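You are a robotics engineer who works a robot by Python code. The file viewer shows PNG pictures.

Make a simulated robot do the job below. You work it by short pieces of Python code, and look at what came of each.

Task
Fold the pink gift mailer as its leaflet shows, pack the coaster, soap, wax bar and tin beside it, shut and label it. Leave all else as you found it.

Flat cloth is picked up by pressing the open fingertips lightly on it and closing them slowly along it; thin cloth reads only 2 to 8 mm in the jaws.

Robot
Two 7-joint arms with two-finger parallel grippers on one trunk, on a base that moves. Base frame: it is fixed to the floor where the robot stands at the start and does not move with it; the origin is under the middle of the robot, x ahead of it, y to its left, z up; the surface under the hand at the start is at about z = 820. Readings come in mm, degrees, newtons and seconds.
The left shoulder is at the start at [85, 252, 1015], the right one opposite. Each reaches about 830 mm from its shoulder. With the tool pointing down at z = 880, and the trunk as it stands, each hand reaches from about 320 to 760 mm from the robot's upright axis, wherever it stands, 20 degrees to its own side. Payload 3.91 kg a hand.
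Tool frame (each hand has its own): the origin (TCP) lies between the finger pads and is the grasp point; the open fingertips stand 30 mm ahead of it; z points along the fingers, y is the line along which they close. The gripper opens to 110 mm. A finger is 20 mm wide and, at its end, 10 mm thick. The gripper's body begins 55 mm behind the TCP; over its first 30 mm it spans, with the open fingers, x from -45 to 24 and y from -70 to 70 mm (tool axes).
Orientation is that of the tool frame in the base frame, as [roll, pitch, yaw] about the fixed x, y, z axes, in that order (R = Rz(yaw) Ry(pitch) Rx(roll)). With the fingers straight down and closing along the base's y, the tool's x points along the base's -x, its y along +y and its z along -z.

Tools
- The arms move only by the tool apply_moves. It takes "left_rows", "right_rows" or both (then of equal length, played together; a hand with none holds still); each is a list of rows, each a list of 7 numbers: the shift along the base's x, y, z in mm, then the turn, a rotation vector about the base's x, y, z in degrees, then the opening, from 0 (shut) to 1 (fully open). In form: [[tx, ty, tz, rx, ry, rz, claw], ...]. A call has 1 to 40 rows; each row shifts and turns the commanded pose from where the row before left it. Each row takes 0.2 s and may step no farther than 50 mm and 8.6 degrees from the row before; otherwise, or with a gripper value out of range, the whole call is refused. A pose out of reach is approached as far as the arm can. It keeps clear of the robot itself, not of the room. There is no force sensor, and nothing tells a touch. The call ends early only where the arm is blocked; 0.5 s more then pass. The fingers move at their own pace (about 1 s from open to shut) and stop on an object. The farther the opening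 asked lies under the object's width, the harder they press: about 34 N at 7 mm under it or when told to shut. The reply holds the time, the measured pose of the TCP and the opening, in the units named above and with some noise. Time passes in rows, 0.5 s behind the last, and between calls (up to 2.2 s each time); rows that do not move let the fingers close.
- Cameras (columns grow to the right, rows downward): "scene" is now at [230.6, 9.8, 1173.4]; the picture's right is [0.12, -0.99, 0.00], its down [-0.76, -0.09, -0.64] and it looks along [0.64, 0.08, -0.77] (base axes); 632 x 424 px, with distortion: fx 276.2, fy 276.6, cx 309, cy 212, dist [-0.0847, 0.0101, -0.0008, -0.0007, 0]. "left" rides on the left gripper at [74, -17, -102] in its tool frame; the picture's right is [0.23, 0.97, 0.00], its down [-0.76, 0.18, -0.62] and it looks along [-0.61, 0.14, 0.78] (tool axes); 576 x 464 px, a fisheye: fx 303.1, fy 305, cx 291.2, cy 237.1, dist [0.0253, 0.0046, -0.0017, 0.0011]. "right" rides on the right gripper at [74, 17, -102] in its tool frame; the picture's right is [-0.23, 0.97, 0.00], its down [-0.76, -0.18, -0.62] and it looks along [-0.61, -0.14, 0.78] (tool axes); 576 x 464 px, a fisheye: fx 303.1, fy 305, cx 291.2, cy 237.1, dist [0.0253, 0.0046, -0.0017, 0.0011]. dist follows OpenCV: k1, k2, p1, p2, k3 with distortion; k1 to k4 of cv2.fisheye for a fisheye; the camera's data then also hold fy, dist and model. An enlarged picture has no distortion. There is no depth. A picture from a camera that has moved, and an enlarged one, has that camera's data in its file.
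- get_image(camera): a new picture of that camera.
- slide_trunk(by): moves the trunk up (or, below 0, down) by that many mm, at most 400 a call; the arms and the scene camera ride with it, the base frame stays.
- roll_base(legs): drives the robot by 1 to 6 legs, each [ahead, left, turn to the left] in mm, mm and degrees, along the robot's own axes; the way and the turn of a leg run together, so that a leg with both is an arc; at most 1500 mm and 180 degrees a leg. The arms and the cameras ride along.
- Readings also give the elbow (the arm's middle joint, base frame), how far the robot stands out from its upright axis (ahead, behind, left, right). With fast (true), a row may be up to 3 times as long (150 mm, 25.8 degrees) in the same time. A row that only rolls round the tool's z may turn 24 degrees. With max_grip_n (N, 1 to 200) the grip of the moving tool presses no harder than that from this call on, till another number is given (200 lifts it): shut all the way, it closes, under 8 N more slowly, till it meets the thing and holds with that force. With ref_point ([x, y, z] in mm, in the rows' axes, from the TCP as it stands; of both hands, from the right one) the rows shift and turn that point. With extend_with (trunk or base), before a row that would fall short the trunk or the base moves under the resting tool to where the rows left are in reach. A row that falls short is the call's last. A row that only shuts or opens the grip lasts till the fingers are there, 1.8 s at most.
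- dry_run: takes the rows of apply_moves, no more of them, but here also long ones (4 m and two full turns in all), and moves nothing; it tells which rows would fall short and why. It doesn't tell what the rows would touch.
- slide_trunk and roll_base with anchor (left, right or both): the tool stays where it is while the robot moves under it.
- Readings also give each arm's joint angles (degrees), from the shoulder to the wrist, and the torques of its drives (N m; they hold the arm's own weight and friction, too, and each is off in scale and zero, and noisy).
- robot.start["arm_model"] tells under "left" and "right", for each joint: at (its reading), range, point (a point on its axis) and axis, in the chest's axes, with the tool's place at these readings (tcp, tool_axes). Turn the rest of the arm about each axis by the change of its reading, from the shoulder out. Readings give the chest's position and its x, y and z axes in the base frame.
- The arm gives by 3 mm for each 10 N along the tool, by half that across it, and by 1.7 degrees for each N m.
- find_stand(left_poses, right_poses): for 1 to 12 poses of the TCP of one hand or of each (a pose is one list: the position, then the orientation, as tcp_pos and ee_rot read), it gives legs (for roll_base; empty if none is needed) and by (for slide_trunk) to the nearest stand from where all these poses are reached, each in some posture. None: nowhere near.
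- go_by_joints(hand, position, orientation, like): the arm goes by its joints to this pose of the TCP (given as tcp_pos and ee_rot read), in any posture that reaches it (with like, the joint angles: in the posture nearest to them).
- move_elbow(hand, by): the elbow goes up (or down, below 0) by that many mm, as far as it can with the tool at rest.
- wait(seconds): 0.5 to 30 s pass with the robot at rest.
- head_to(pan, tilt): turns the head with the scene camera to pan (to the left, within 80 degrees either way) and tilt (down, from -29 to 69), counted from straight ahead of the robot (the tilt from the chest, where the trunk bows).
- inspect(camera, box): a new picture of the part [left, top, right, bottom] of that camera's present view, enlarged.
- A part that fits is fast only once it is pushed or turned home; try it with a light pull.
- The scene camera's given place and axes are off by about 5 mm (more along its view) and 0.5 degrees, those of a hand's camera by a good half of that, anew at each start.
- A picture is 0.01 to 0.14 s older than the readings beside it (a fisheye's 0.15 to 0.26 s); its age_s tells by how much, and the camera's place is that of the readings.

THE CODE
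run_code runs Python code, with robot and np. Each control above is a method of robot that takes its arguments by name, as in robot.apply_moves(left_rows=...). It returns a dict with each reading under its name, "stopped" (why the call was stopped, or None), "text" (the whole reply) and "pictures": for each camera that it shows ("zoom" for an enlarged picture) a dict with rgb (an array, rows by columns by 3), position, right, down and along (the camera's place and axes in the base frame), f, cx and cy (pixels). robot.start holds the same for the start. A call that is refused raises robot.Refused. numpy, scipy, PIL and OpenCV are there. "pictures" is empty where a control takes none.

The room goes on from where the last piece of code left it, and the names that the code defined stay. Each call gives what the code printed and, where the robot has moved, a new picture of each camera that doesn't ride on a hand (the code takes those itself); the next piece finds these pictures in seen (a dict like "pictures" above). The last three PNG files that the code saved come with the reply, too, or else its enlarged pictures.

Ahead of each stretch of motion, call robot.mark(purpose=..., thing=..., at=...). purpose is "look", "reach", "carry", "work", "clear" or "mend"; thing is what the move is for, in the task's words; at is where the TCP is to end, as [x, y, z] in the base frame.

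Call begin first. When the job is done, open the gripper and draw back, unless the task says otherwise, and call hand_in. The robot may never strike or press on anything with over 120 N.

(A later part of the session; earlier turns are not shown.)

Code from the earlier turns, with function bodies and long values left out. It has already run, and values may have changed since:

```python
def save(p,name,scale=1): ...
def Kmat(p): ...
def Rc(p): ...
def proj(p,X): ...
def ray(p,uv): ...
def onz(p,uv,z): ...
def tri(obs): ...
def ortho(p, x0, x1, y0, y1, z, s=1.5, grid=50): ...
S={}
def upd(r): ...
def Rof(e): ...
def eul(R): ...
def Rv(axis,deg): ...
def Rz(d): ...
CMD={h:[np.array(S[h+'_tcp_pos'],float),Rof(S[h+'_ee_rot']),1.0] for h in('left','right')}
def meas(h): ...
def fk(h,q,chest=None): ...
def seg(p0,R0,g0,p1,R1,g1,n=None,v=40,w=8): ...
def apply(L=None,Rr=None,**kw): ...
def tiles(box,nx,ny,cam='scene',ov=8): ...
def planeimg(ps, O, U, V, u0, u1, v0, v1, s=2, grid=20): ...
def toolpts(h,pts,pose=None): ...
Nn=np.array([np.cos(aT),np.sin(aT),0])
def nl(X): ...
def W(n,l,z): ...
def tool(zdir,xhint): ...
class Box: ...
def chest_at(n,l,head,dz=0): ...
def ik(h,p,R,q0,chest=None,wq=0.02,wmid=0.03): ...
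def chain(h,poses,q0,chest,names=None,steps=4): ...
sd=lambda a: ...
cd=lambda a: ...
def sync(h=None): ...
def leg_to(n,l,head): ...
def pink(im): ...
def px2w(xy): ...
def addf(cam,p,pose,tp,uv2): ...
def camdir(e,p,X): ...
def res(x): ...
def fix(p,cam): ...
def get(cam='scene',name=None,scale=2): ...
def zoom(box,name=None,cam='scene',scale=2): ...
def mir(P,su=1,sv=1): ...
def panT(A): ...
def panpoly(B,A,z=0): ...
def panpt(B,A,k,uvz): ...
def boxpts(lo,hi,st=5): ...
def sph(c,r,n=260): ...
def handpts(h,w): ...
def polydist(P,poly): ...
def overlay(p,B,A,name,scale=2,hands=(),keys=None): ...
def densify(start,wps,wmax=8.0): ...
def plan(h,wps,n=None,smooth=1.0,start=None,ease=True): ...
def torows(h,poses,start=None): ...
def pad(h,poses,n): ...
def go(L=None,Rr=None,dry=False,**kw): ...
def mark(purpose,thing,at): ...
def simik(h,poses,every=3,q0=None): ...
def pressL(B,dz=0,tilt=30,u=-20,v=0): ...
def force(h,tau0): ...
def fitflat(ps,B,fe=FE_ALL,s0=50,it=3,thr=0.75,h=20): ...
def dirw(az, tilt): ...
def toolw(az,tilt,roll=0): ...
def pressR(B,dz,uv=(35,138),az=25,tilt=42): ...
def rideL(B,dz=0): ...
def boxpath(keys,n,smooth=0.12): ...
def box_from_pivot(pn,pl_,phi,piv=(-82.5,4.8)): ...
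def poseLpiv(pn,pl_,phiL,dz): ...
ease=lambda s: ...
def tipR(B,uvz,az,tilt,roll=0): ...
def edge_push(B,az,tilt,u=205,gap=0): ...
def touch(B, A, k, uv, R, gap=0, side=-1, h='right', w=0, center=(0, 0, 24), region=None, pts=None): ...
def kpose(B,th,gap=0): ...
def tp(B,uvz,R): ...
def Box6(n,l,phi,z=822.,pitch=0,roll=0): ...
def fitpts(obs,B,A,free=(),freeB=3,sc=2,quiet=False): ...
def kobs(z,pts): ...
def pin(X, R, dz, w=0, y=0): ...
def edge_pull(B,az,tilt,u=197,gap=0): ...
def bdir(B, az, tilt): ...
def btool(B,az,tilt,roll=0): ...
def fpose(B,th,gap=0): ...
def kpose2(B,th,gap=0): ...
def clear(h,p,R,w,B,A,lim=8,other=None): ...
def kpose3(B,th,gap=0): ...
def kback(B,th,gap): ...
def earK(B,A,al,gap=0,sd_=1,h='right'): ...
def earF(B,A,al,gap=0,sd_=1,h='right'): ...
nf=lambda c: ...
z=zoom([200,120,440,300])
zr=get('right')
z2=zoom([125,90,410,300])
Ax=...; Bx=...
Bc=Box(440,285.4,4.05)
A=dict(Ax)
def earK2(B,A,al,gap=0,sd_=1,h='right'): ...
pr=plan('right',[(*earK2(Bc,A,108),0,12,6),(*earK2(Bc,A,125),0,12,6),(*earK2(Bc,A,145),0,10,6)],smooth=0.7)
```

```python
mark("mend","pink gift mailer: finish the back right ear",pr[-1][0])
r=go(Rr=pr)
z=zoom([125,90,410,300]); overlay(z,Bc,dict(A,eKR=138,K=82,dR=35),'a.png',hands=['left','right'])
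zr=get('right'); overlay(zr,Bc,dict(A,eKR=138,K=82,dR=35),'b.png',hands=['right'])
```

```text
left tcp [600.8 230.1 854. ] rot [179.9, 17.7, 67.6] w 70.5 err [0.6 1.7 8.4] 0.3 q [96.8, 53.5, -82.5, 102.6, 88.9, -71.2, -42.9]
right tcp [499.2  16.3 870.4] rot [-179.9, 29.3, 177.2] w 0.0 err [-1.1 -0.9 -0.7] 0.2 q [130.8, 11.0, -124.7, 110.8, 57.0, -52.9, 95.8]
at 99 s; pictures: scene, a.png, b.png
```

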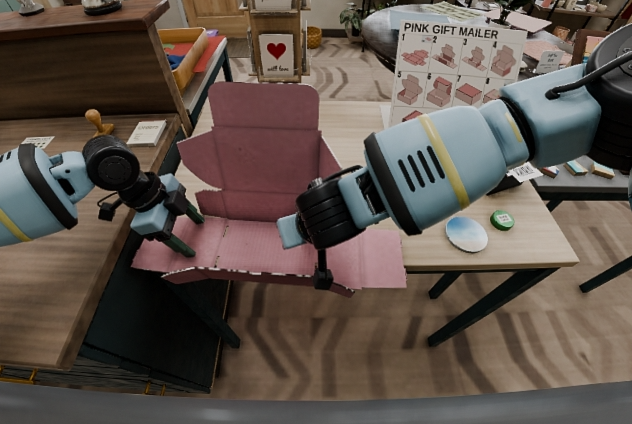

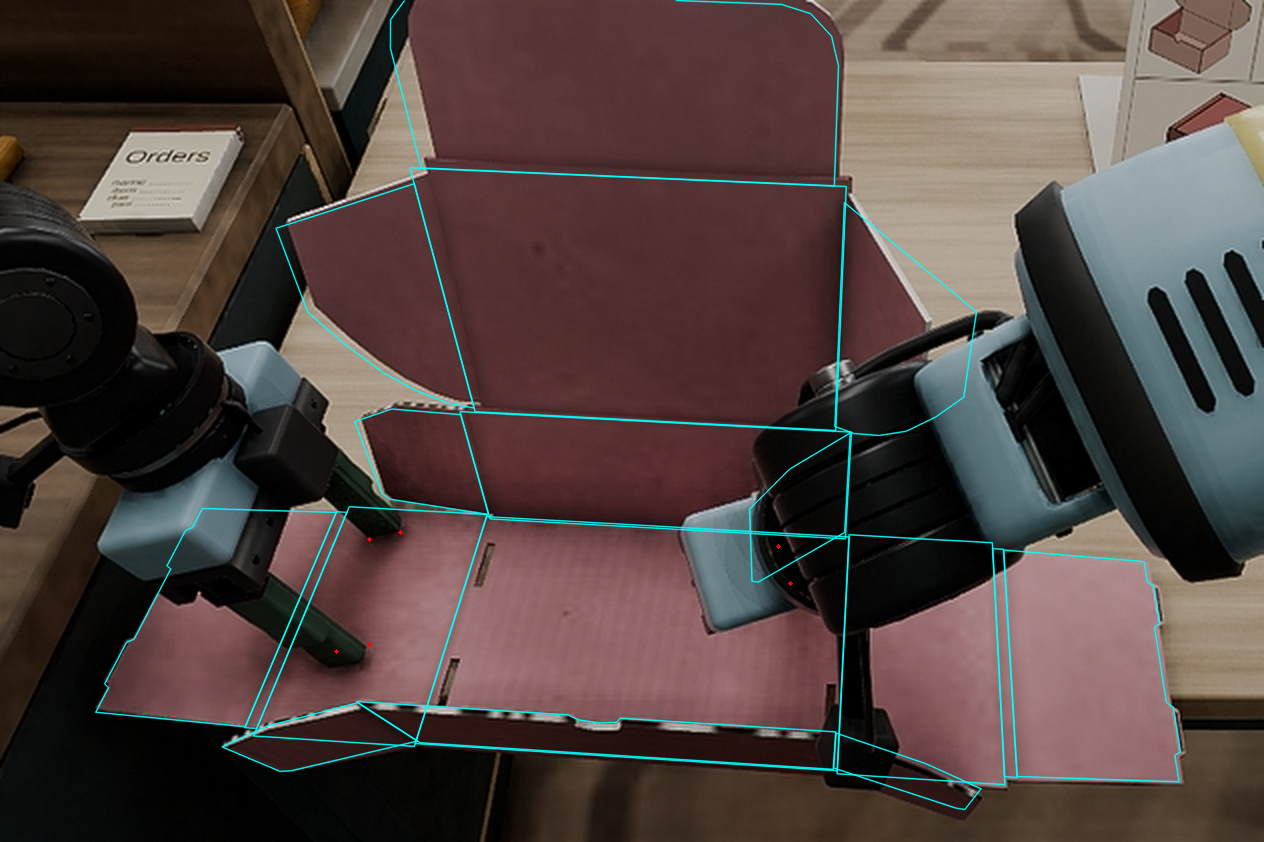

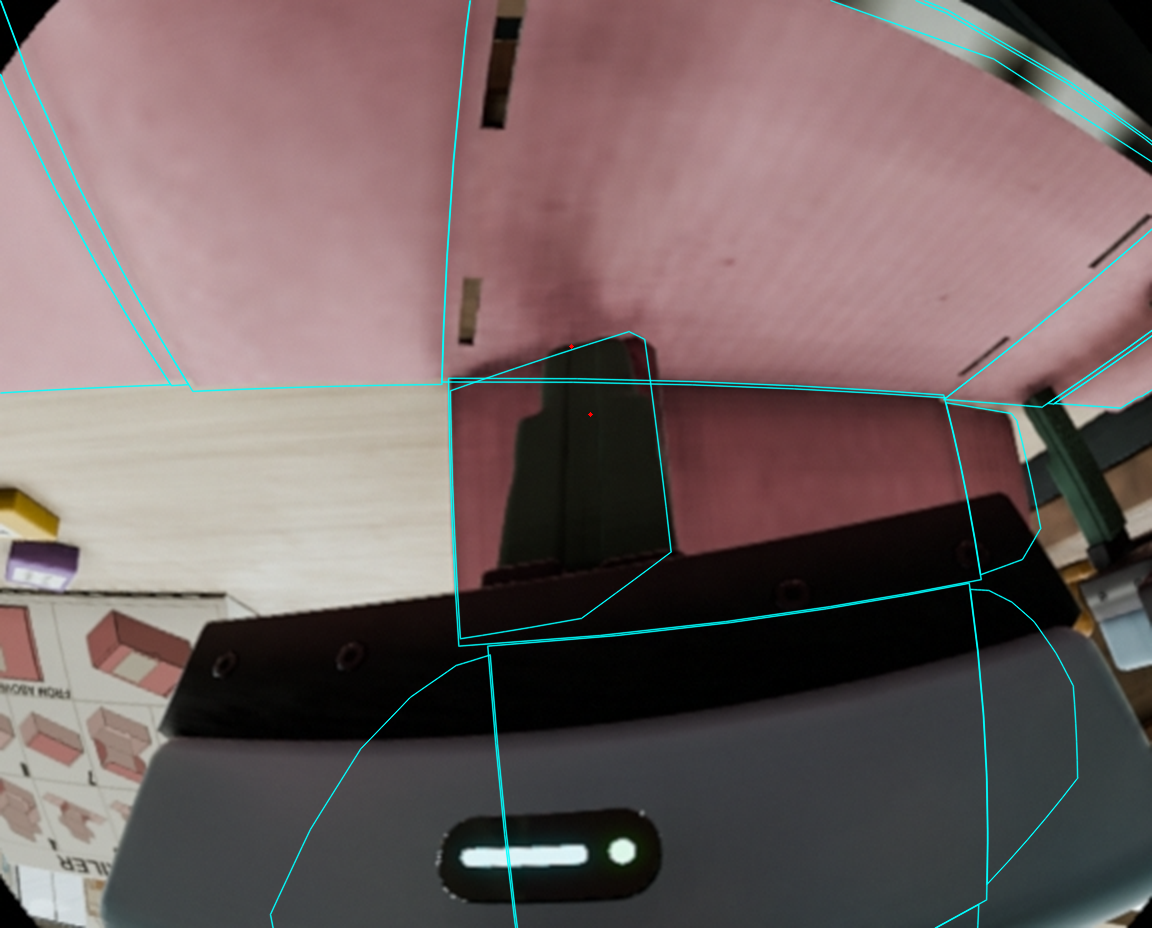

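```python
Bc=Box(439.5,285,4.4)
def ctool(B,az,tilt,xaz=0): return tool(bdir(B,az,tilt),B.d(sd(xaz),-cd(xaz),0))
def earF2(B,A,al,gap=0,sd_=1,h='right'):
    I=lambda v:float(np.interp(al,[-20,30,70,110,150],v)); nm='eFR' if sd_>0 else 'eFL'
    return touch(B,dict(A,**{nm:al}),nm,(sd_*(101+I([52,52,51,50,48])),-69-I([22,22,24,27,29])),ctool(B,sd_*I([10,30,58,82,100]),I([38,38,32,25,22]),sd_*I([10,20,25,20,15])),gap,h=h)
A=dict(A,K=81,dR=58,eKR=75)
pf,Rf=earF2(Bc,A,-15,10); tf=Bc.inv(pf+30*Rf[:,2]); print(tf)
pr=plan('right',[(*earK2(Bc,A,120),0,12,6),(*earK2(Bc,A,95),0,12,6),(*tp(Bc,(135,5,35),btool(Bc,40,33)),0,15),(*tp(Bc,(178,-45,60),btool(Bc,30,33)),0,30),(*tp(Bc,(190,-112,42),ctool(Bc,15,37,10)),0,35),(*tp(Bc,tf+[12,-8,6],ctool(Bc,10,38,10)),0,25),(pf,Rf,0,15)],smooth=0.7)
for p,R,g in pr: print(Bc.inv(p+30*R[:,2]).round(0),{k:v for k,v in clear('right',p,R,0,Bc,A,lim=8).items()})
for al in(-15,15,40,65,90,115,135,148):
    p,R=earF2(Bc,A,al); print('F',al,Bc.inv(p+30*R[:,2]).round(0),clear('right',p,R,0,Bc,dict(A,eFR=al),lim=10))
up=plan('right',[(*earF2(Bc,A,al),0,13,7) for al in(-15,15,40,65,90,115,135,146)],smooth=0.7,start=pr[-1])
t=go(Rr=pr+up,dry=True)
```

```text
[ 143.81671422 -107.42816485    7.77884808]
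[72. 33. 24.] {'cam:eFR': 7.6}
[80. 29. 26.] {}
[89. 26. 28.] {'f-:eKR': 2.1}
[96. 25. 28.] {'f+:eKR': 8.0, 'f-:eKR': 0.0, 'body:dR': 6.0}
[102.  25.  27.] {'f+:eKR': 1.0, 'f-:eKR': 0.0}
[110.  23.  27.] {'f+:eKR': 0.0, 'f-:eKR': 0.0}
[121.  16.  30.] {'f+:eKR': 0.0, 'f-:eKR': 0.0}
[133.   6.  35.] {'f+:eKR': 6.8}
[149. -11.  43.] {}
[166. -31.  53.] {}
[179. -54.  57.] {}
[184. -78.  51.] {}
[ 187. -102.   44.] {}
[ 179. -113.   33.] {}
[ 161. -114.   19.] {}
[ 148. -110.   10.] {}
[ 144. -107.    8.] {}
F -15 [146. -98.  10.] {'f+:eFR': 4.3, 'f-:eFR': 0.0}
F 15 [153. -69.  16.] {'f+:eFR': 0.1, 'f-:eFR': 0.0, 'f-:oR': 9.7}
F 40 [148. -50.  21.] {'f+:eFR': 0.0, 'f-:eFR': 3.5}
F 65 [135. -34.  26.] {'f+:eFR': 0.0, 'f-:eFR': 6.5}
F 90 [113. -24.  29.] {'f+:eFR': 0.0, 'f-:eFR': 8.6}
F 115 [ 90. -25.  31.] {'f+:eFR': 0.0, 'f-:eFR': 8.8}
F 135 [ 75. -30.  31.] {'f+:eFR': 0.0, 'f-:eFR': 7.5}
F 148 [ 67. -37.  30.] {'f+:eFR': 0.0, 'f-:eFR': 6.1}
31 rows: right hand would fall short: row 12, 13 (row 12: joint 4 at its end (1 is at the shoulder); short by 16.0 mm and 4.0 degrees; another posture of the arm reaches the last pose; with extend_with the robot looks for a place from which the rows are in reach)
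at 99 s; pictures: scene
```

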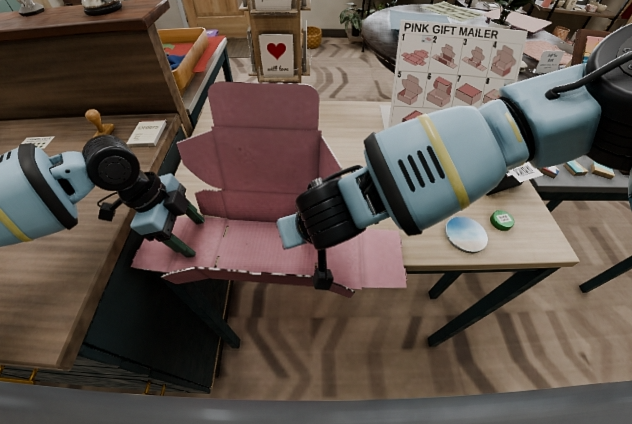

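```python
def earF2(B,A,al,gap=0,sd_=1,h='right'):
    I=lambda v:float(np.interp(al,[-20,30,70,110,150],v)); nm='eFR' if sd_>0 else 'eFL'
    return touch(B,dict(A,**{nm:al}),nm,(sd_*(101+I([52,52,51,50,48])),-69-I([22,22,24,27,29])),ctool(B,sd_*I([48,55,68,85,100]),I([54,48,38,27,22]),sd_*I([48,50,45,35,25])),gap,h=h)
pf,Rf=earF2(Bc,A,-15,10); tf=Bc.inv(pf+30*Rf[:,2]); print(tf)
pr=plan('right',[(*earK2(Bc,A,120),0,12,6),(*earK2(Bc,A,95),0,12,6),(*tp(Bc,(135,5,35),btool(Bc,46,35)),0,15),(*tp(Bc,(180,-45,45),btool(Bc,55,42)),0,30),(*tp(Bc,(190,-112,32),ctool(Bc,55,52,50)),0,35),(*tp(Bc,tf+[14,-7,5],Bc.R.T@Rf if False else Rf),0,25),(pf,Rf,0,15)],smooth=0.7)
print([clear('right',p,R,0,Bc,A,lim=8) for p,R,g in pr[7:]])
for al in(-15,15,40,65,90,115,135,148):
    p,R=earF2(Bc,A,al); print('F',al,Bc.inv(p+30*R[:,2]).round(0),clear('right',p,R,0,Bc,dict(A,eFR=al),lim=10))
up=plan('right',[(*earF2(Bc,A,al),0,13,7) for al in(-15,15,40,65,90,115,135,146)],smooth=0.7,start=pr[-1])
t=go(Rr=pr+up,dry=True)
if 'every row' in t:
    mark("reach","pink gift mailer, front right ear",pf)
    r=go(Rr=pr)
    z=zoom([125,80,410,310]); overlay(z,Bc,A,'a.png',hands=['left','right'])
    zr=get('right'); overlay(zr,Bc,A,'b.png',hands=['right'])
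```

```text
[ 141.06213602 -107.51146225    9.00551573]
[{}, {}, {}, {}, {}, {}, {}, {}, {}]
F -15 [144. -98.  11.] {'f+:eFR': 8.7, 'f-:eFR': 0.0}
F 15 [152. -73.  16.] {'f+:eFR': 5.3, 'f-:eFR': 0.0, 'f-:oR': 8.0}
F 40 [146. -49.  22.] {'f+:eFR': 1.1, 'f-:eFR': 0.0}
F 65 [133. -34.  26.] {'f+:eFR': 0.0, 'f-:eFR': 3.5}
F 90 [114. -24.  30.] {'f+:eFR': 0.0, 'f-:eFR': 7.2}
F 115 [ 89. -25.  31.] {'f+:eFR': 0.0, 'f-:eFR': 8.8}
F 135 [ 75. -31.  31.] {'f+:eFR': 0.0, 'f-:eFR': 8.3, 'body:dR': 7.6}
F 148 [ 67. -37.  30.] {'f+:eFR': 0.0, 'f-:eFR': 7.1}
31 rows: right hand would fall short: row 12, 13 (row 12: joint 4 at its end (1 is at the shoulder); short by 17.0 mm and 3.0 degrees; another posture of the arm reaches the last pose; with extend_with the robot looks for a place from which the rows are in reach)
at 99 s; pictures: scene
```

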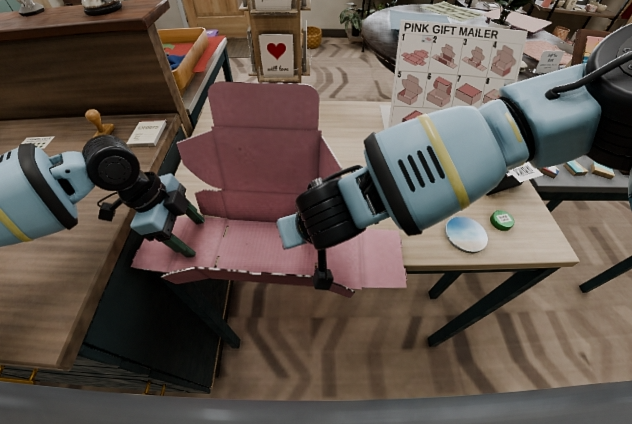

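```python
for h in('right','left'):
    p,R,pts,ax=fk(h,S[h+'_joint angles']); print(h,'shoulder',nl(pts[1]))
q=list(S['right_joint angles'])
for j4 in(2,20,60,120,140,144):
    q[3]=j4; p,R,pts,ax=fk('right',q); print(j4,np.linalg.norm(pts[5]-pts[1]).round(0))
def shoulder(h): return fk(h,S[h+'_joint angles'])[2][1]
def wd(h,poses,shift=0): return [int(np.linalg.norm(p[0]-190*p[1][:,2]-shoulder(h)-shift*Nn)) for p in poses]
print(wd('right',pr+up)); print(wd('right',pr+up,-60))
for al in(-7,15,40,90,140):
    p,R=earK2(Bc,A,al,sd_=-1,h='left'); print(al,wd('left',[(p,R)]),wd('left',[(p,R)],-60),nl(p-190*R[:,2]),clear('left',p,R,0,Bc,dict(A,eKL=al),lim=12))
```

```text
right shoulder [[  29.7  -37.7 1141.2]]
left shoulder [[  31.8  466.2 1141.1]]
2 641.0
20 641.0
60 584.0
120 373.0
140 276.0
144 256.0
[407, 395, 384, 377, 373, 369, 357, 342, 317, 292, 266, 241, 232, 238, 248, 252, 254, 259, 266, 274, 285, 298, 313, 330, 348, 366, 381, 395, 408, 418, 421]
[458, 446, 436, 430, 427, 424, 412, 397, 373, 348, 321, 292, 279, 282, 291, 295, 297, 304, 313, 324, 336, 350, 367, 385, 403, 421, 436, 451, 463, 472, 475]
-7 [612] [668] [[604.6 592.3 964.5]] {'f+:table': 6.4, 'f-:eKL': 0.0, 'f-:table': 6.4, 'cam:cab': -45.0, 'wrist:cab': 7.4}
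15 [582] [638] [[573.3 598.6 971.2]] {'f+:eKL': 8.8, 'f+:oL': 8.6, 'f+:table': 9.8, 'f-:eKL': 0.0, 'f-:oL': 8.1, 'f-:table': 9.8, 'cam:cab': -44.5, 'wrist:cab': 8.4}
40 [534] [590] [[525.3 595.3 982.3]] {'f+:eKL': 7.1, 'f+:oL': 11.9, 'f-:eKL': 0.0, 'f-:oL': 11.9, 'cam:cab': -38.5}
90 [396] [453] [[ 405.3  517.7 1019.1]] {'f+:eKL': 5.5, 'f-:eKL': 0.0}
140 [370] [428] [[ 384.2  409.7 1040.2]] {'f+:eKL': 2.5, 'f-:eKL': 0.0, 'cam:F': 11.6, 'cam:eFL': 10.4}
at 99 s; pictures: none, as the robot has not moved
```

```python
mark("reach","pink gift mailer, front right ear",pf)
r=upd(robot.slide_trunk(by=55,anchor='both')); print(r['stopped'],S['chest position'],S['head pan, tilt'])
for h in('left','right'): print(h,(meas(h)[0]-CMD[h][0]).round(1))
print(wd('right',pr+up))
t=go(Rr=pr+up,dry=True)
```

```text
None [73.4, 202.6, 1214.2] [-0.1, 52.0]
left [0.7 1.4 8.4]
right [-2.3 -1.3 -2.1]
[447, 435, 425, 420, 417, 414, 402, 387, 364, 342, 320, 301, 296, 302, 312, 316, 317, 321, 327, 333, 342, 352, 365, 379, 394, 410, 423, 435, 447, 456, 459]
31 rows: every row is in reach
at 101 s; pictures: scene
```

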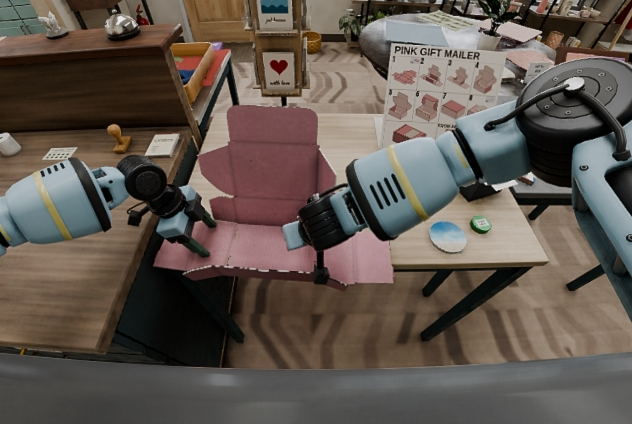

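```python
r=go(Rr=pr); print(S['left_joint torques'])
z=zoom([145,95,410,310]); overlay(z,Bc,A,'a.png',hands=['left','right'])
zr=get('right'); overlay(zr,Bc,A,'b.png',hands=['right'])
```

```text
left tcp [600.9 229.7 854. ] rot [179.9, 17.7, 67.8] w 70.5 err [0.7 1.3 8.4] 0.3 q [86.4, 48.5, -87.9, 92.2, 88.2, -63.8, -48.6]
right tcp [331.7   7.2 849.2] rot [178.5, 53.4, -159.9] w 0.0 err [-1.4 -0.1  0.3] 0.4 q [78.8, 46.2, -115.5, 132.1, -15.1, -51.1, 83.1]
[7.8, -0.81, 2.75, 1.29, -0.27, 0.77, 0.0]
at 104 s; pictures: scene, a.png, b.png
```

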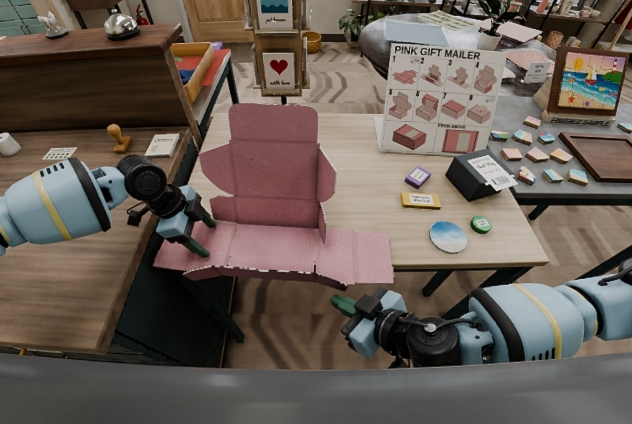

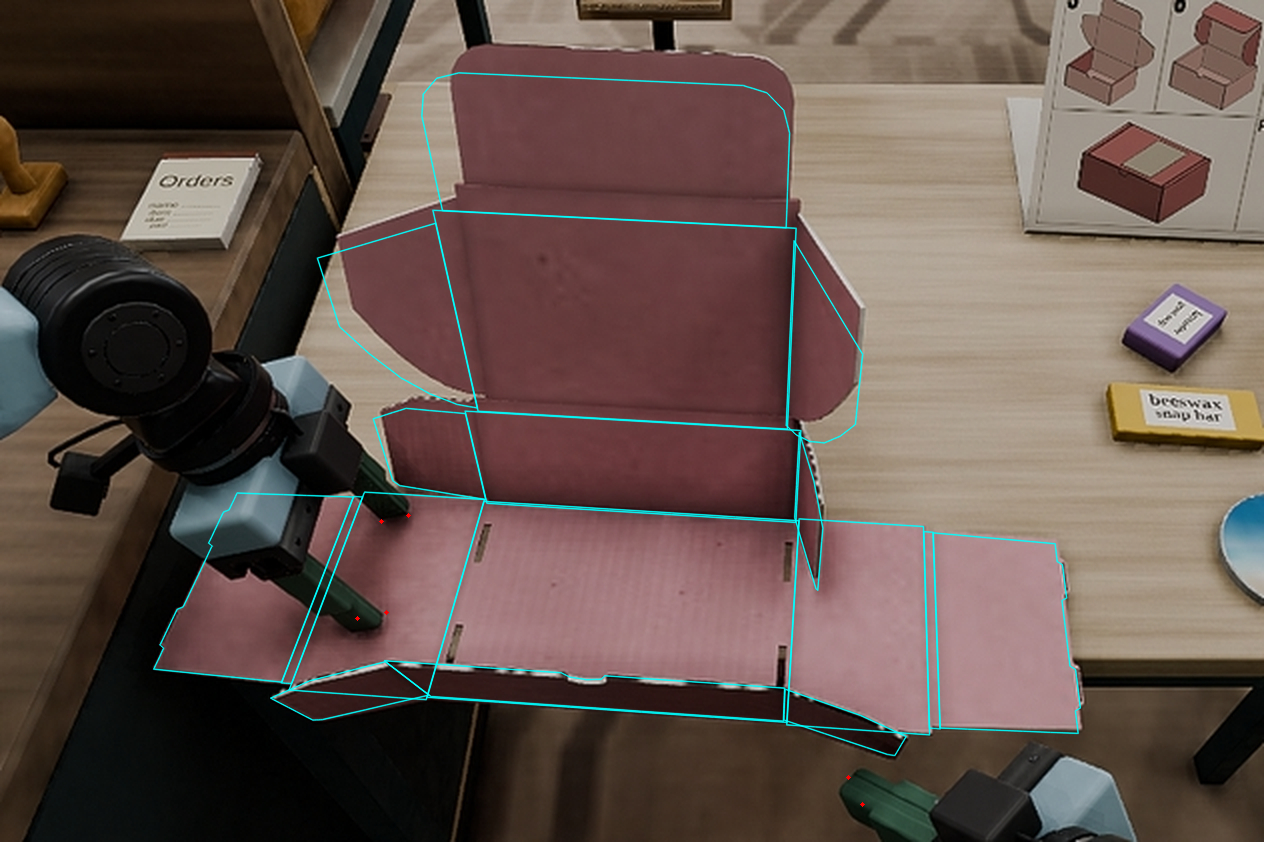

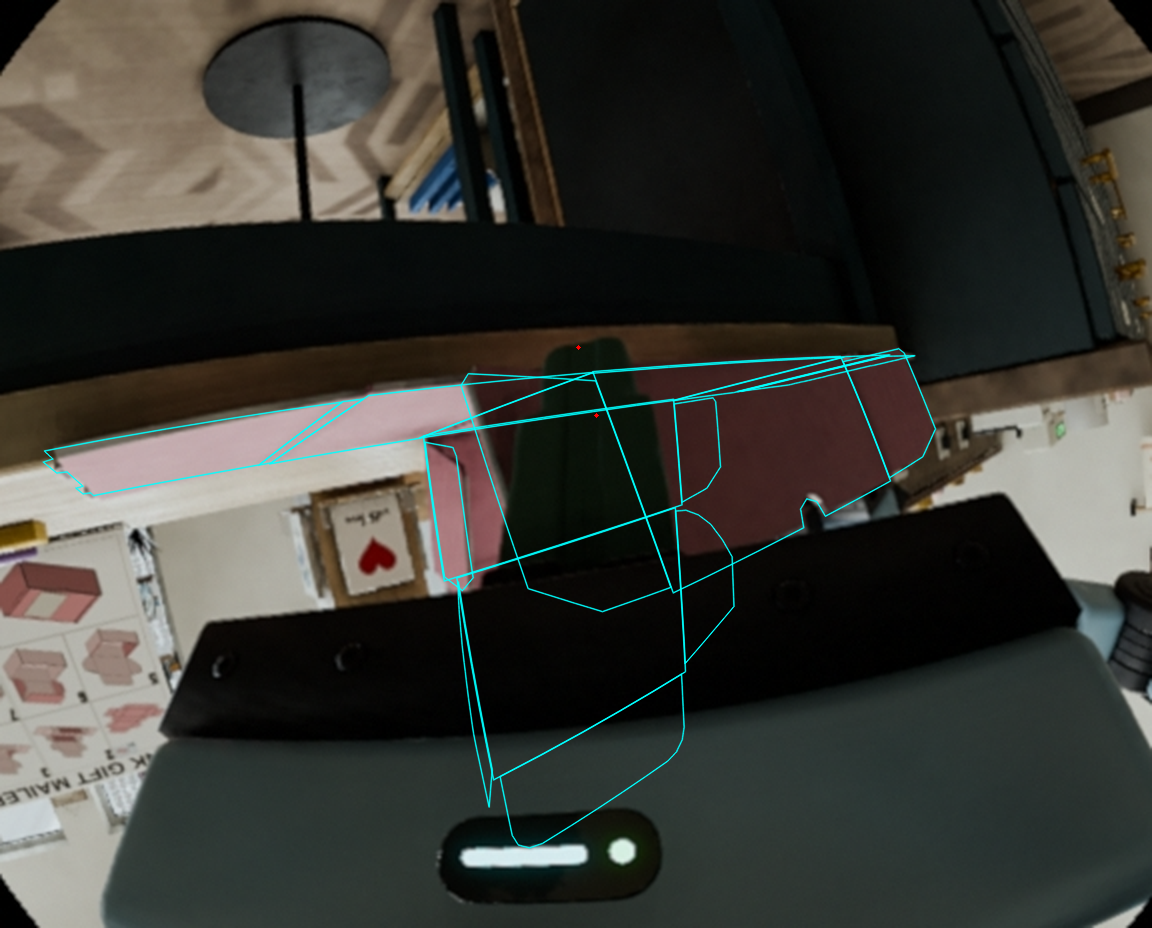

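```python
Bx,A=fitpts(kobs(z,[('base',(266,-63.5),(1079,732)),('base',(266,63.5),(1058,544)),('base',(96.8,-22.5),(782,647)),('base',(96.8,22.5),(788,580)),('base',(-96.8,50.5),(488,524)),('base',(-266,-63.5),(155,668)),('lid',(93,283),(799,200)),('lid',(-93,283),(456,184)),('K',(-93,149.5),(484,397)),('eKR',(165,130),(823,512)),('eKR',(165,76),(819,584)),('dR',(162.5,251),(861,306)),('dR',(162.5,206),(857,381)),('dL',(-162.5,251),(339,238)),('eKL',(-165,130),(382,409)),('F',(101,-148),(788,689)),('F',(-101,-148),(386,661)),('eFR',(165,-130),(906,737))])+kobs(zr,[('eKR',(165,76),(466,460))]),Bc,dict(A,K=74),free=['K','lid','F','eKR','eKL','eFR','dR','dL'],freeB=3)
Bc=Box(Bx.n,Bx.l,Bx.phi); print(Bc.inv(panpoly(Bc,A)['dR']).round(0))
up=plan('right',[(*earF2(Bc,A,al),0,13,7) for al in(-15,15,40,65,90,115,135,146)],smooth=0.7)
mark("work","pink gift mailer: fold the front right ear in",up[-1][0])
r=go(Rr=up[:7])
z=zoom([200,170,410,310]); overlay(z,Bc,dict(A,eFR=60),'a.png',hands=['left','right'])
zr=get('right'); overlay(zr,Bc,dict(A,eFR=60),'b.png',hands=['right']); print(Bc.inv(toolpts('right',[[0,0,30]])))
```

```text
Box(439.9,283.7,4.49,822.0) pitch 0.0 roll 0.0 {'K': 75.5, 'lid': -5.7, 'F': 77.2, 'eFL': -17.3, 'eFR': -14.5, 'eKR': 76.5, 'eKL': -11.0, 'dR': 59.8, 'dL': 3.7} res [0.7 0.9 0.4 1.  0.3 0.6 1.1 0.8 2.3 0.4 1.6 1.2 2.  1.4 0.1 0.8 0.1 0.9
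 5.5]
[[ 92.  89.  79.]
 [ 98.  80.  84.]
 [106.  71.  95.]
 [113.  62. 110.]
 [121.  56. 130.]
 [127.  52. 151.]
 [127.  68. 193.]
 [ 92. 133. 196.]]
left tcp [600.7 229.7 853.8] rot [180.0, 17.9, 68.2] w 70.5 err [0.5 1.3 8.2] 0.4 q [86.3, 48.5, -87.9, 92.2, 88.1, -63.6, -48.1]
right tcp [396.1 -27.5 866. ] rot [163.5, 39.5, -170.4] w 0.0 err [-0.7 -2.2 -2. ] 0.3 q [101.6, 42.4, -122.0, 122.0, 23.5, -31.1, 78.3]
[[142.26966711 -42.15173579  21.80453365]]
at 106 s; pictures: scene, a.png, b.png
```

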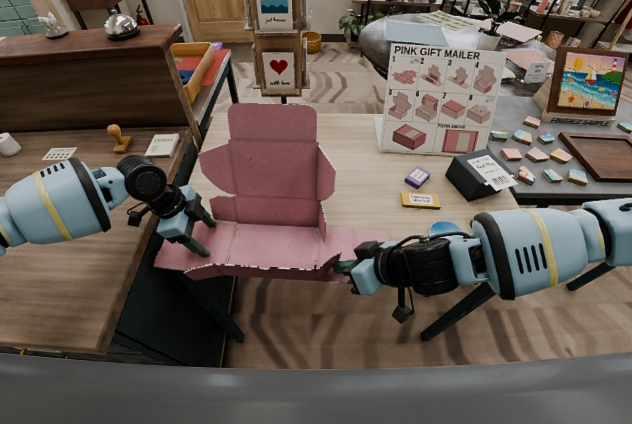

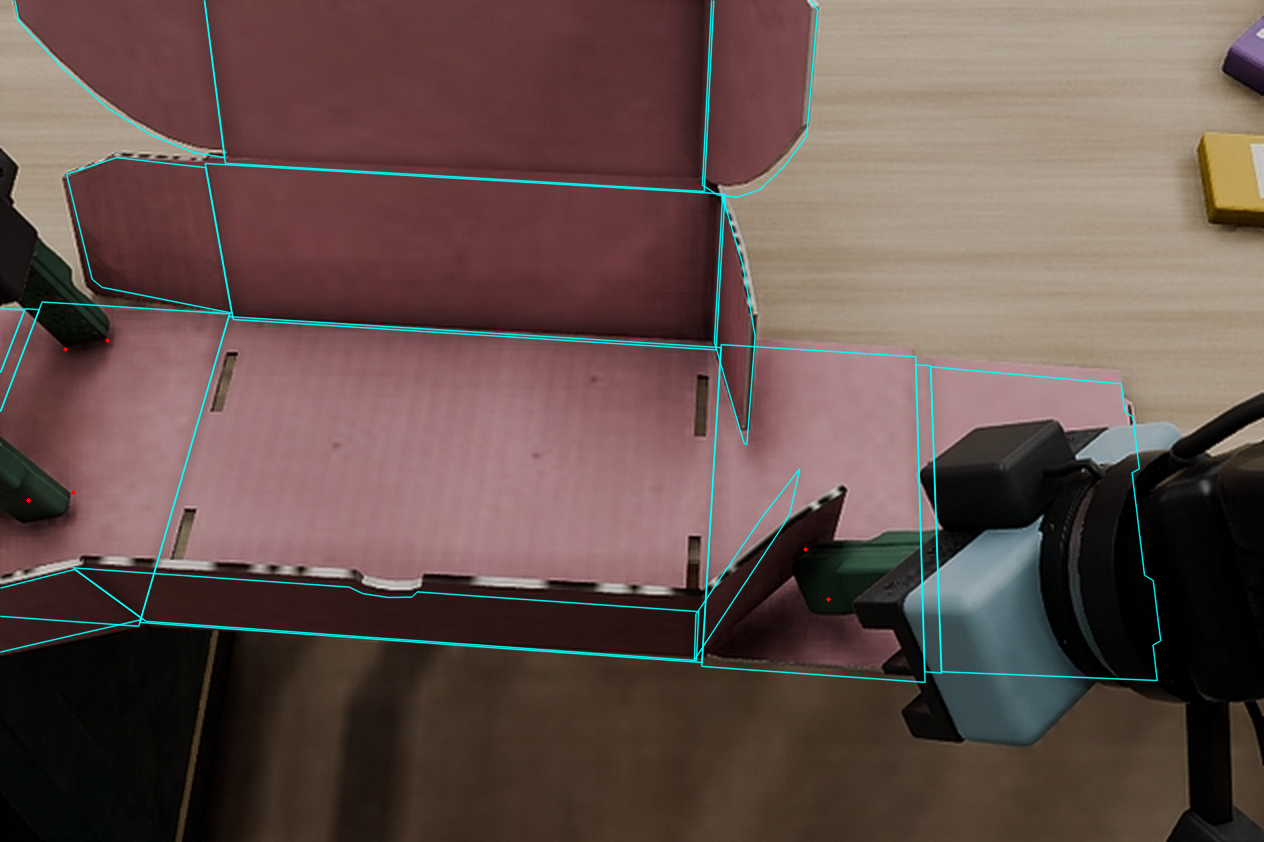

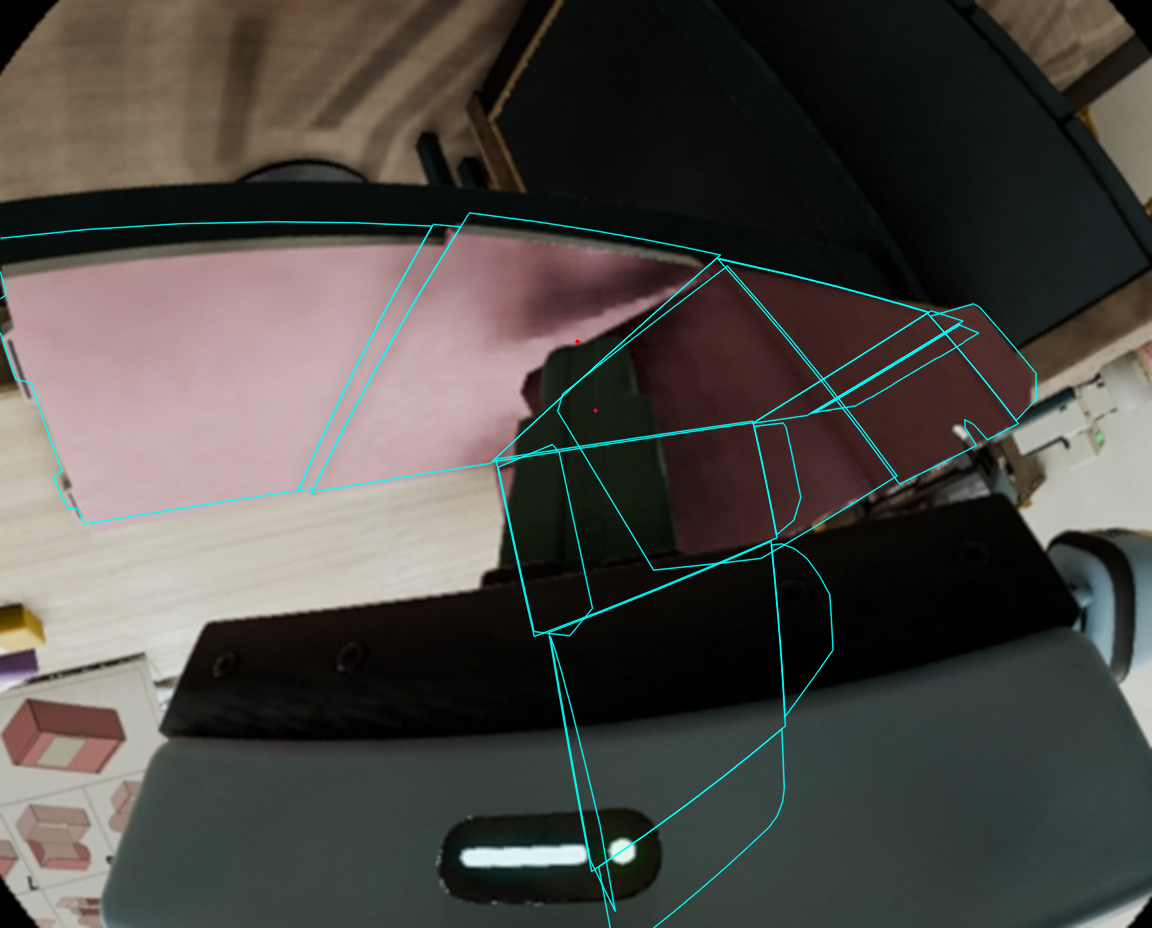

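```python
Bc=Box(441,283.7,3.9)
up=plan('right',[(*earF2(Bc,A,al),0,13,7) for al in(65,90,115,135,148)],smooth=0.7)
r=go(Rr=up)
z=zoom([145,95,410,310]); overlay(z,Bc,dict(A,eFR=140),'a.png',hands=['left','right'])
zr=get('right'); overlay(zr,Bc,dict(A,eFR=140),'b.png',hands=['right']); print(Bc.inv(toolpts('right',[[0,0,30]])))
```

```text
left tcp [600.6 229.6 853.8] rot [179.9, 17.9, 68.1] w 70.5 err [0.4 1.2 8.2] 0.4 q [86.2, 48.4, -88.0, 92.1, 88.1, -63.5, -48.3]
right tcp [449.2  36.3 879.3] rot [158.3, 5.7, 176.6] w 0.0 err [-0.4 -0.9 -0.9] 0.2 q [112.9, 17.7, -122.7, 99.1, 99.0, -37.1, 53.1]
[[ 67.4914778  -37.5355706   29.56384378]]
at 109 s; pictures: scene, a.png, b.png
```

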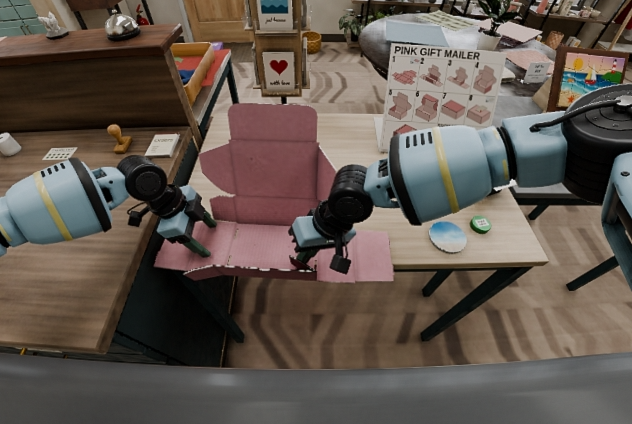

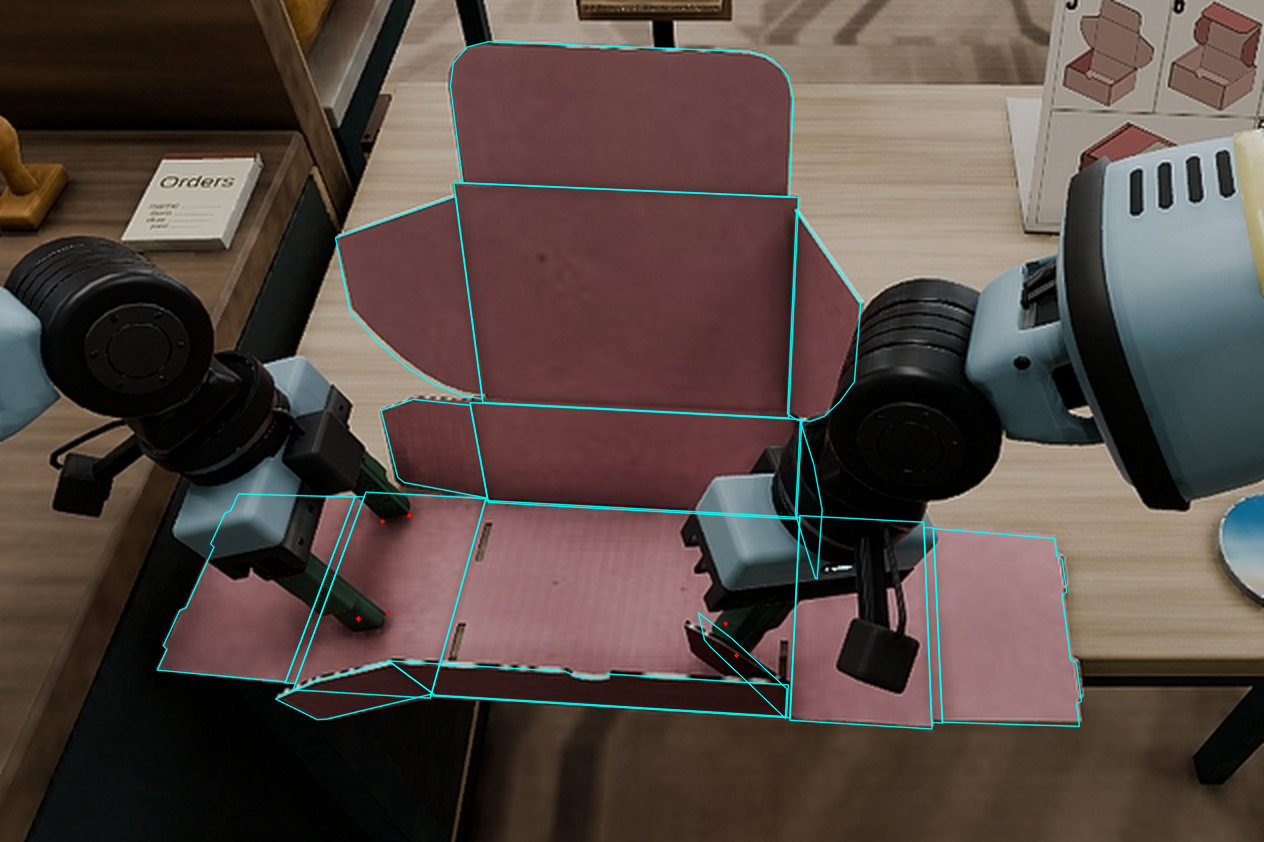

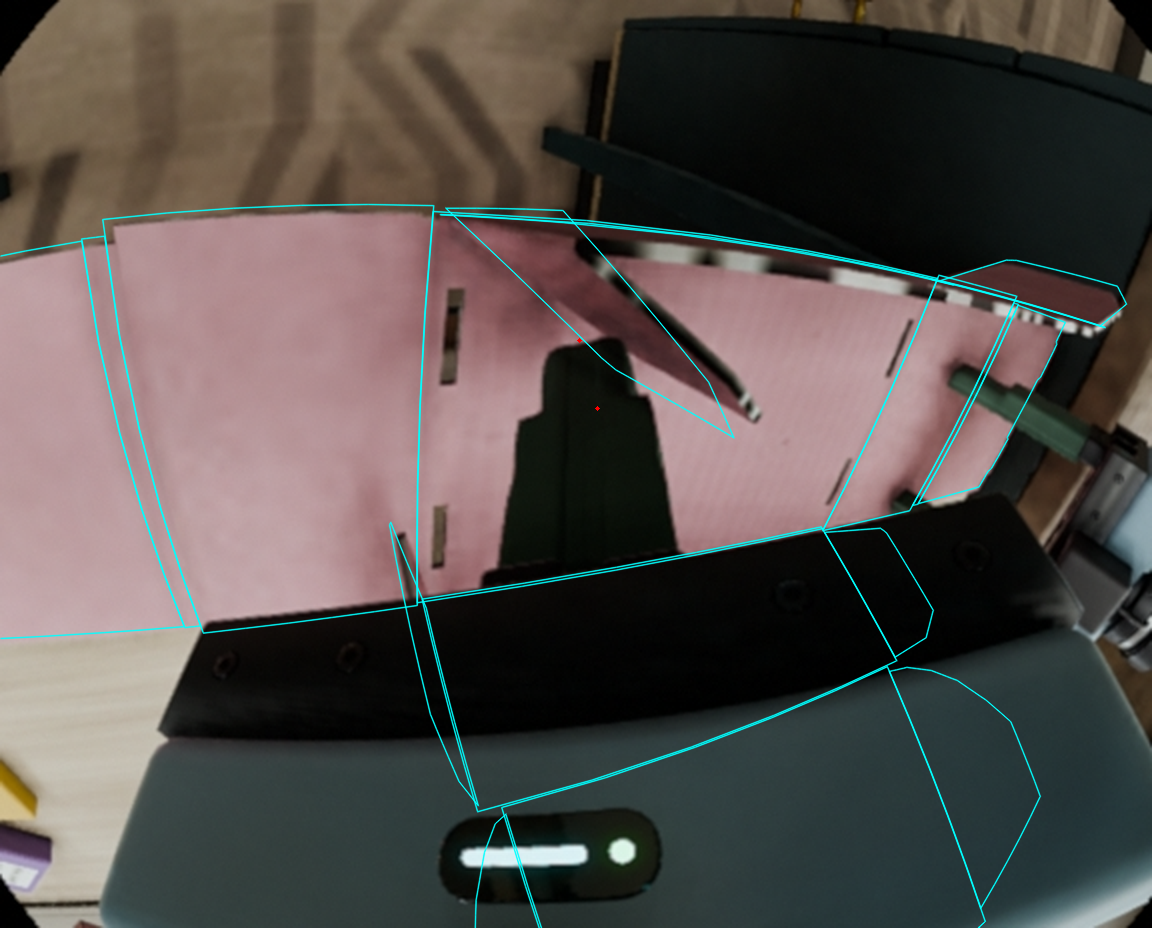

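```python
A=dict(A,eFR=77,F=79)
def flappose(B,A,al,up=0,lean=18,sd_=1,s=46,vf=229):
    nm='dR' if sd_>0 else 'dL'; Rk,tk=panT(dict(A,**{nm:al}))[nm]; Rw=B.R@Rk
    R=Rw@tool((-sd_*sd(lean),-cd(lean),0),(sd_,0,0)); tipw=B.p(Rk@np.array([sd_*(93+s),vf,-0.9])+tk)
    return tipw-(30+up)*R[:,2],R
pg,Rg=flappose(Bc,A,60); pu,Ru=flappose(Bc,A,60,52)
print(Bc.inv(pg),Bc.inv(pu))
pr=plan('right',[(*earF2(Bc,A,120),0,12,6),(*earF2(Bc,A,92),0,12,6),(*tp(Bc,(135,-15,50),ctool(Bc,72,28,35)),0,20),(*tp(Bc,(150,-12,170),ctool(Bc,70,18,32)),0.15,45),(*tp(Bc,(140,25,235),ctool(Bc,70,10,30)),0.3,45),(pu,Ru,0.3,35),(pg,Rg,0.3,20)],smooth=0.8)
for p,R,g in pr[5:]: print(Bc.inv(p+30*R[:,2]).round(0),clear('right',p,R,g*110,Bc,A,lim=8))
turn=plan('right',[(pg,Rg,0.045,10)]+[(*flappose(Bc,A,al),0.045,14,8) for al in(45,30,15,0,-15,-30,-42)],start=pr[-1],smooth=0.6)
for al in(30,0,-42): print(al,clear('right',*flappose(Bc,A,al),5,Bc,dict(A,dR=al),lim=15))
print(wd('right',pr+turn))
t=go(Rr=pr+turn,dry=True); simik('right',pr+turn,every=6)
```

```text
[120.63525492  81.676611   194.90534468] [128.66969677  85.68744268 246.12410075]
[122. -19.  38.] {'f+:eFR': 0.0, 'f-:eFR': 2.7}
[134. -16.  59.] {'f+:eFR': 6.8}
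[141. -14.  96.] {}
[146. -13. 139.] {}
[147.  -5. 179.] {}
[143.  14. 214.] {}
[136.  39. 229.] {}
[128.  67. 221.] {}
[123.  81. 207.] {}
[120.  81. 189.] {}
[117.  80. 172.] {}
[116.  79. 165.] {}
30 {'f+:dR': 1.6, 'f-:dR': 1.6}
0 {'f+:dR': 1.6, 'f-:dR': 1.6}
-42 {'f+:dR': 1.6, 'f-:dR': 1.6}
[459, 452, 443, 432, 422, 413, 405, 398, 397, 410, 442, 481, 523, 545, 546, 545, 545, 545, 545, 548, 554, 561, 570, 581, 592, 605, 619, 633, 648, 662, 676, 690, 696]
33 rows: right hand would fall short: row 30, 31, 32, 33 (row 30: the arm is stretched; short by 8.0 mm and 7.0 degrees; no clear posture reaches the last pose from here; it does with the base 100.0 mm ahead and 0.0 to the left; with extend_with the robot looks for a place from which the rows are in reach)
0 [ 109.   20. -118.  100.   93.  -41.   54.] err 0.0 0.0 elbow [ 328. -132. 1197.] wrist [ 406.  131. 1055.]
6 [ 95.  39. -98. 113.  70. -52.  49.] err 0.0 0.0 elbow [ 276. -227. 1142.] wrist [ 379.   57. 1076.]
12 [114.  22. -89.  82. 100. -87.  35.] err 0.0 0.0 elbow [ 326. -135. 1238.] wrist [ 505.  116. 1260.]
18 [108.  18. -91.  75.  99. -84.  30.] err 0.0 0.0 elbow [ 333. -114. 1207.] wrist [ 528.  125. 1204.]
24 [103.  16. -84.  56. 106. -89. -29.] err 0.0 0.0 elbow [ 334. -104. 1180.] wrist [ 590.   70. 1180.]
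28 [ 103.   -4.  -82.   11.  106. -103.  -82.] err 2.9 0.8 elbow [ 336.   15. 1183.] wrist [ 640.   66. 1160.]
29 [ 103.   -5.  -81.   11.  105. -103.  -89.] err 10.7 2.8 elbow [ 336.   16. 1182.] wrist [ 640.   67. 1158.]
30 [ 103.   -5.  -81.   11.  104. -103.  -96.] err 18.4 4.9 elbow [ 336.   17. 1181.] wrist [ 639.   70. 1157.]
31 [ 103.   -5.  -80.   11.  103. -103. -103.] err 25.8 6.8 elbow [ 336.   20. 1181.] wrist [ 638.   74. 1156.]
32 [ 103.   -5.  -80.   11.  103. -104. -106.] err 29.1 7.7 elbow [ 335.   21. 1181.] wrist [ 638.   76. 1156.]
at 109 s; pictures: scene
```

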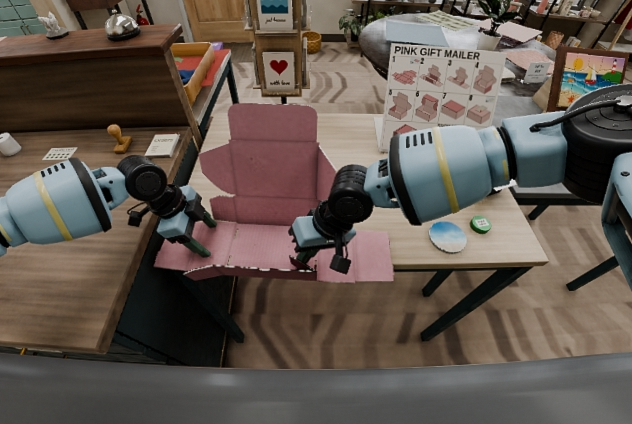

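```python
def Ak(s): return dict(A,K=A['K']+(87-A['K'])*s,lid=A['lid']*(1-s))
pg,Rg=flappose(Bc,A,60,lean=14); pu,Ru=flappose(Bc,A,60,52,lean=14)
pr=plan('right',[(*earF2(Bc,A,120),0,12,6),(*earF2(Bc,A,92),0,12,6),(*tp(Bc,(135,-15,50),ctool(Bc,72,28,35)),0,20),(*tp(Bc,(150,-12,170),ctool(Bc,70,18,32)),0.15,45),(*tp(Bc,(140,25,235),ctool(Bc,70,10,30)),0.3,45),(pu,Ru,0.3,35),(pg,Rg,0.3,20)],smooth=0.8)
def mkturn(): return plan('right',[(pg,Rg,0.045,10)]+[(*flappose(Bc,Ak(s),al,lean=14),0.045,14,8) for al,s in((48,.3),(34,.6),(18,.9),(0,1),(-15,1),(-30,1),(-42,1))],start=pr[-1],smooth=0.6)
turn=mkturn(); print(wd('right',turn))
t=go(Rr=pr+turn,dry=True)
if 'every row' in t:
    mark("mend","pink gift mailer: pinch the bent lid flap",pg)
    r=go(Rr=pr[:-3])
    z=zoom([145,75,410,310]); overlay(z,Bc,A,'a.png',hands=['left','right'])
    zr=get('right'); overlay(zr,Bc,A,'b.png',hands=['right'])
```

```text
[560, 557, 543, 531, 521, 514, 509, 509, 516, 524, 536, 550, 563, 576, 589, 594]
33 rows: every row is in reach
left tcp [600.6 229.6 853.8] rot [179.9, 17.9, 68.0] w 70.5 err [0.4 1.2 8.2] 0.3 q [86.6, 48.6, -87.8, 92.5, 88.1, -63.7, -48.1]
right tcp [ 537.   -60.8 1059.7] rot [170.0, -3.4, -177.3] w 32.7 err [-1.7 -0.1  0.4] 0.3 q [125.4, 13.3, -111.7, 69.1, 122.4, -79.0, 23.3]
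at 112 s; pictures: scene, a.png, b.png
```

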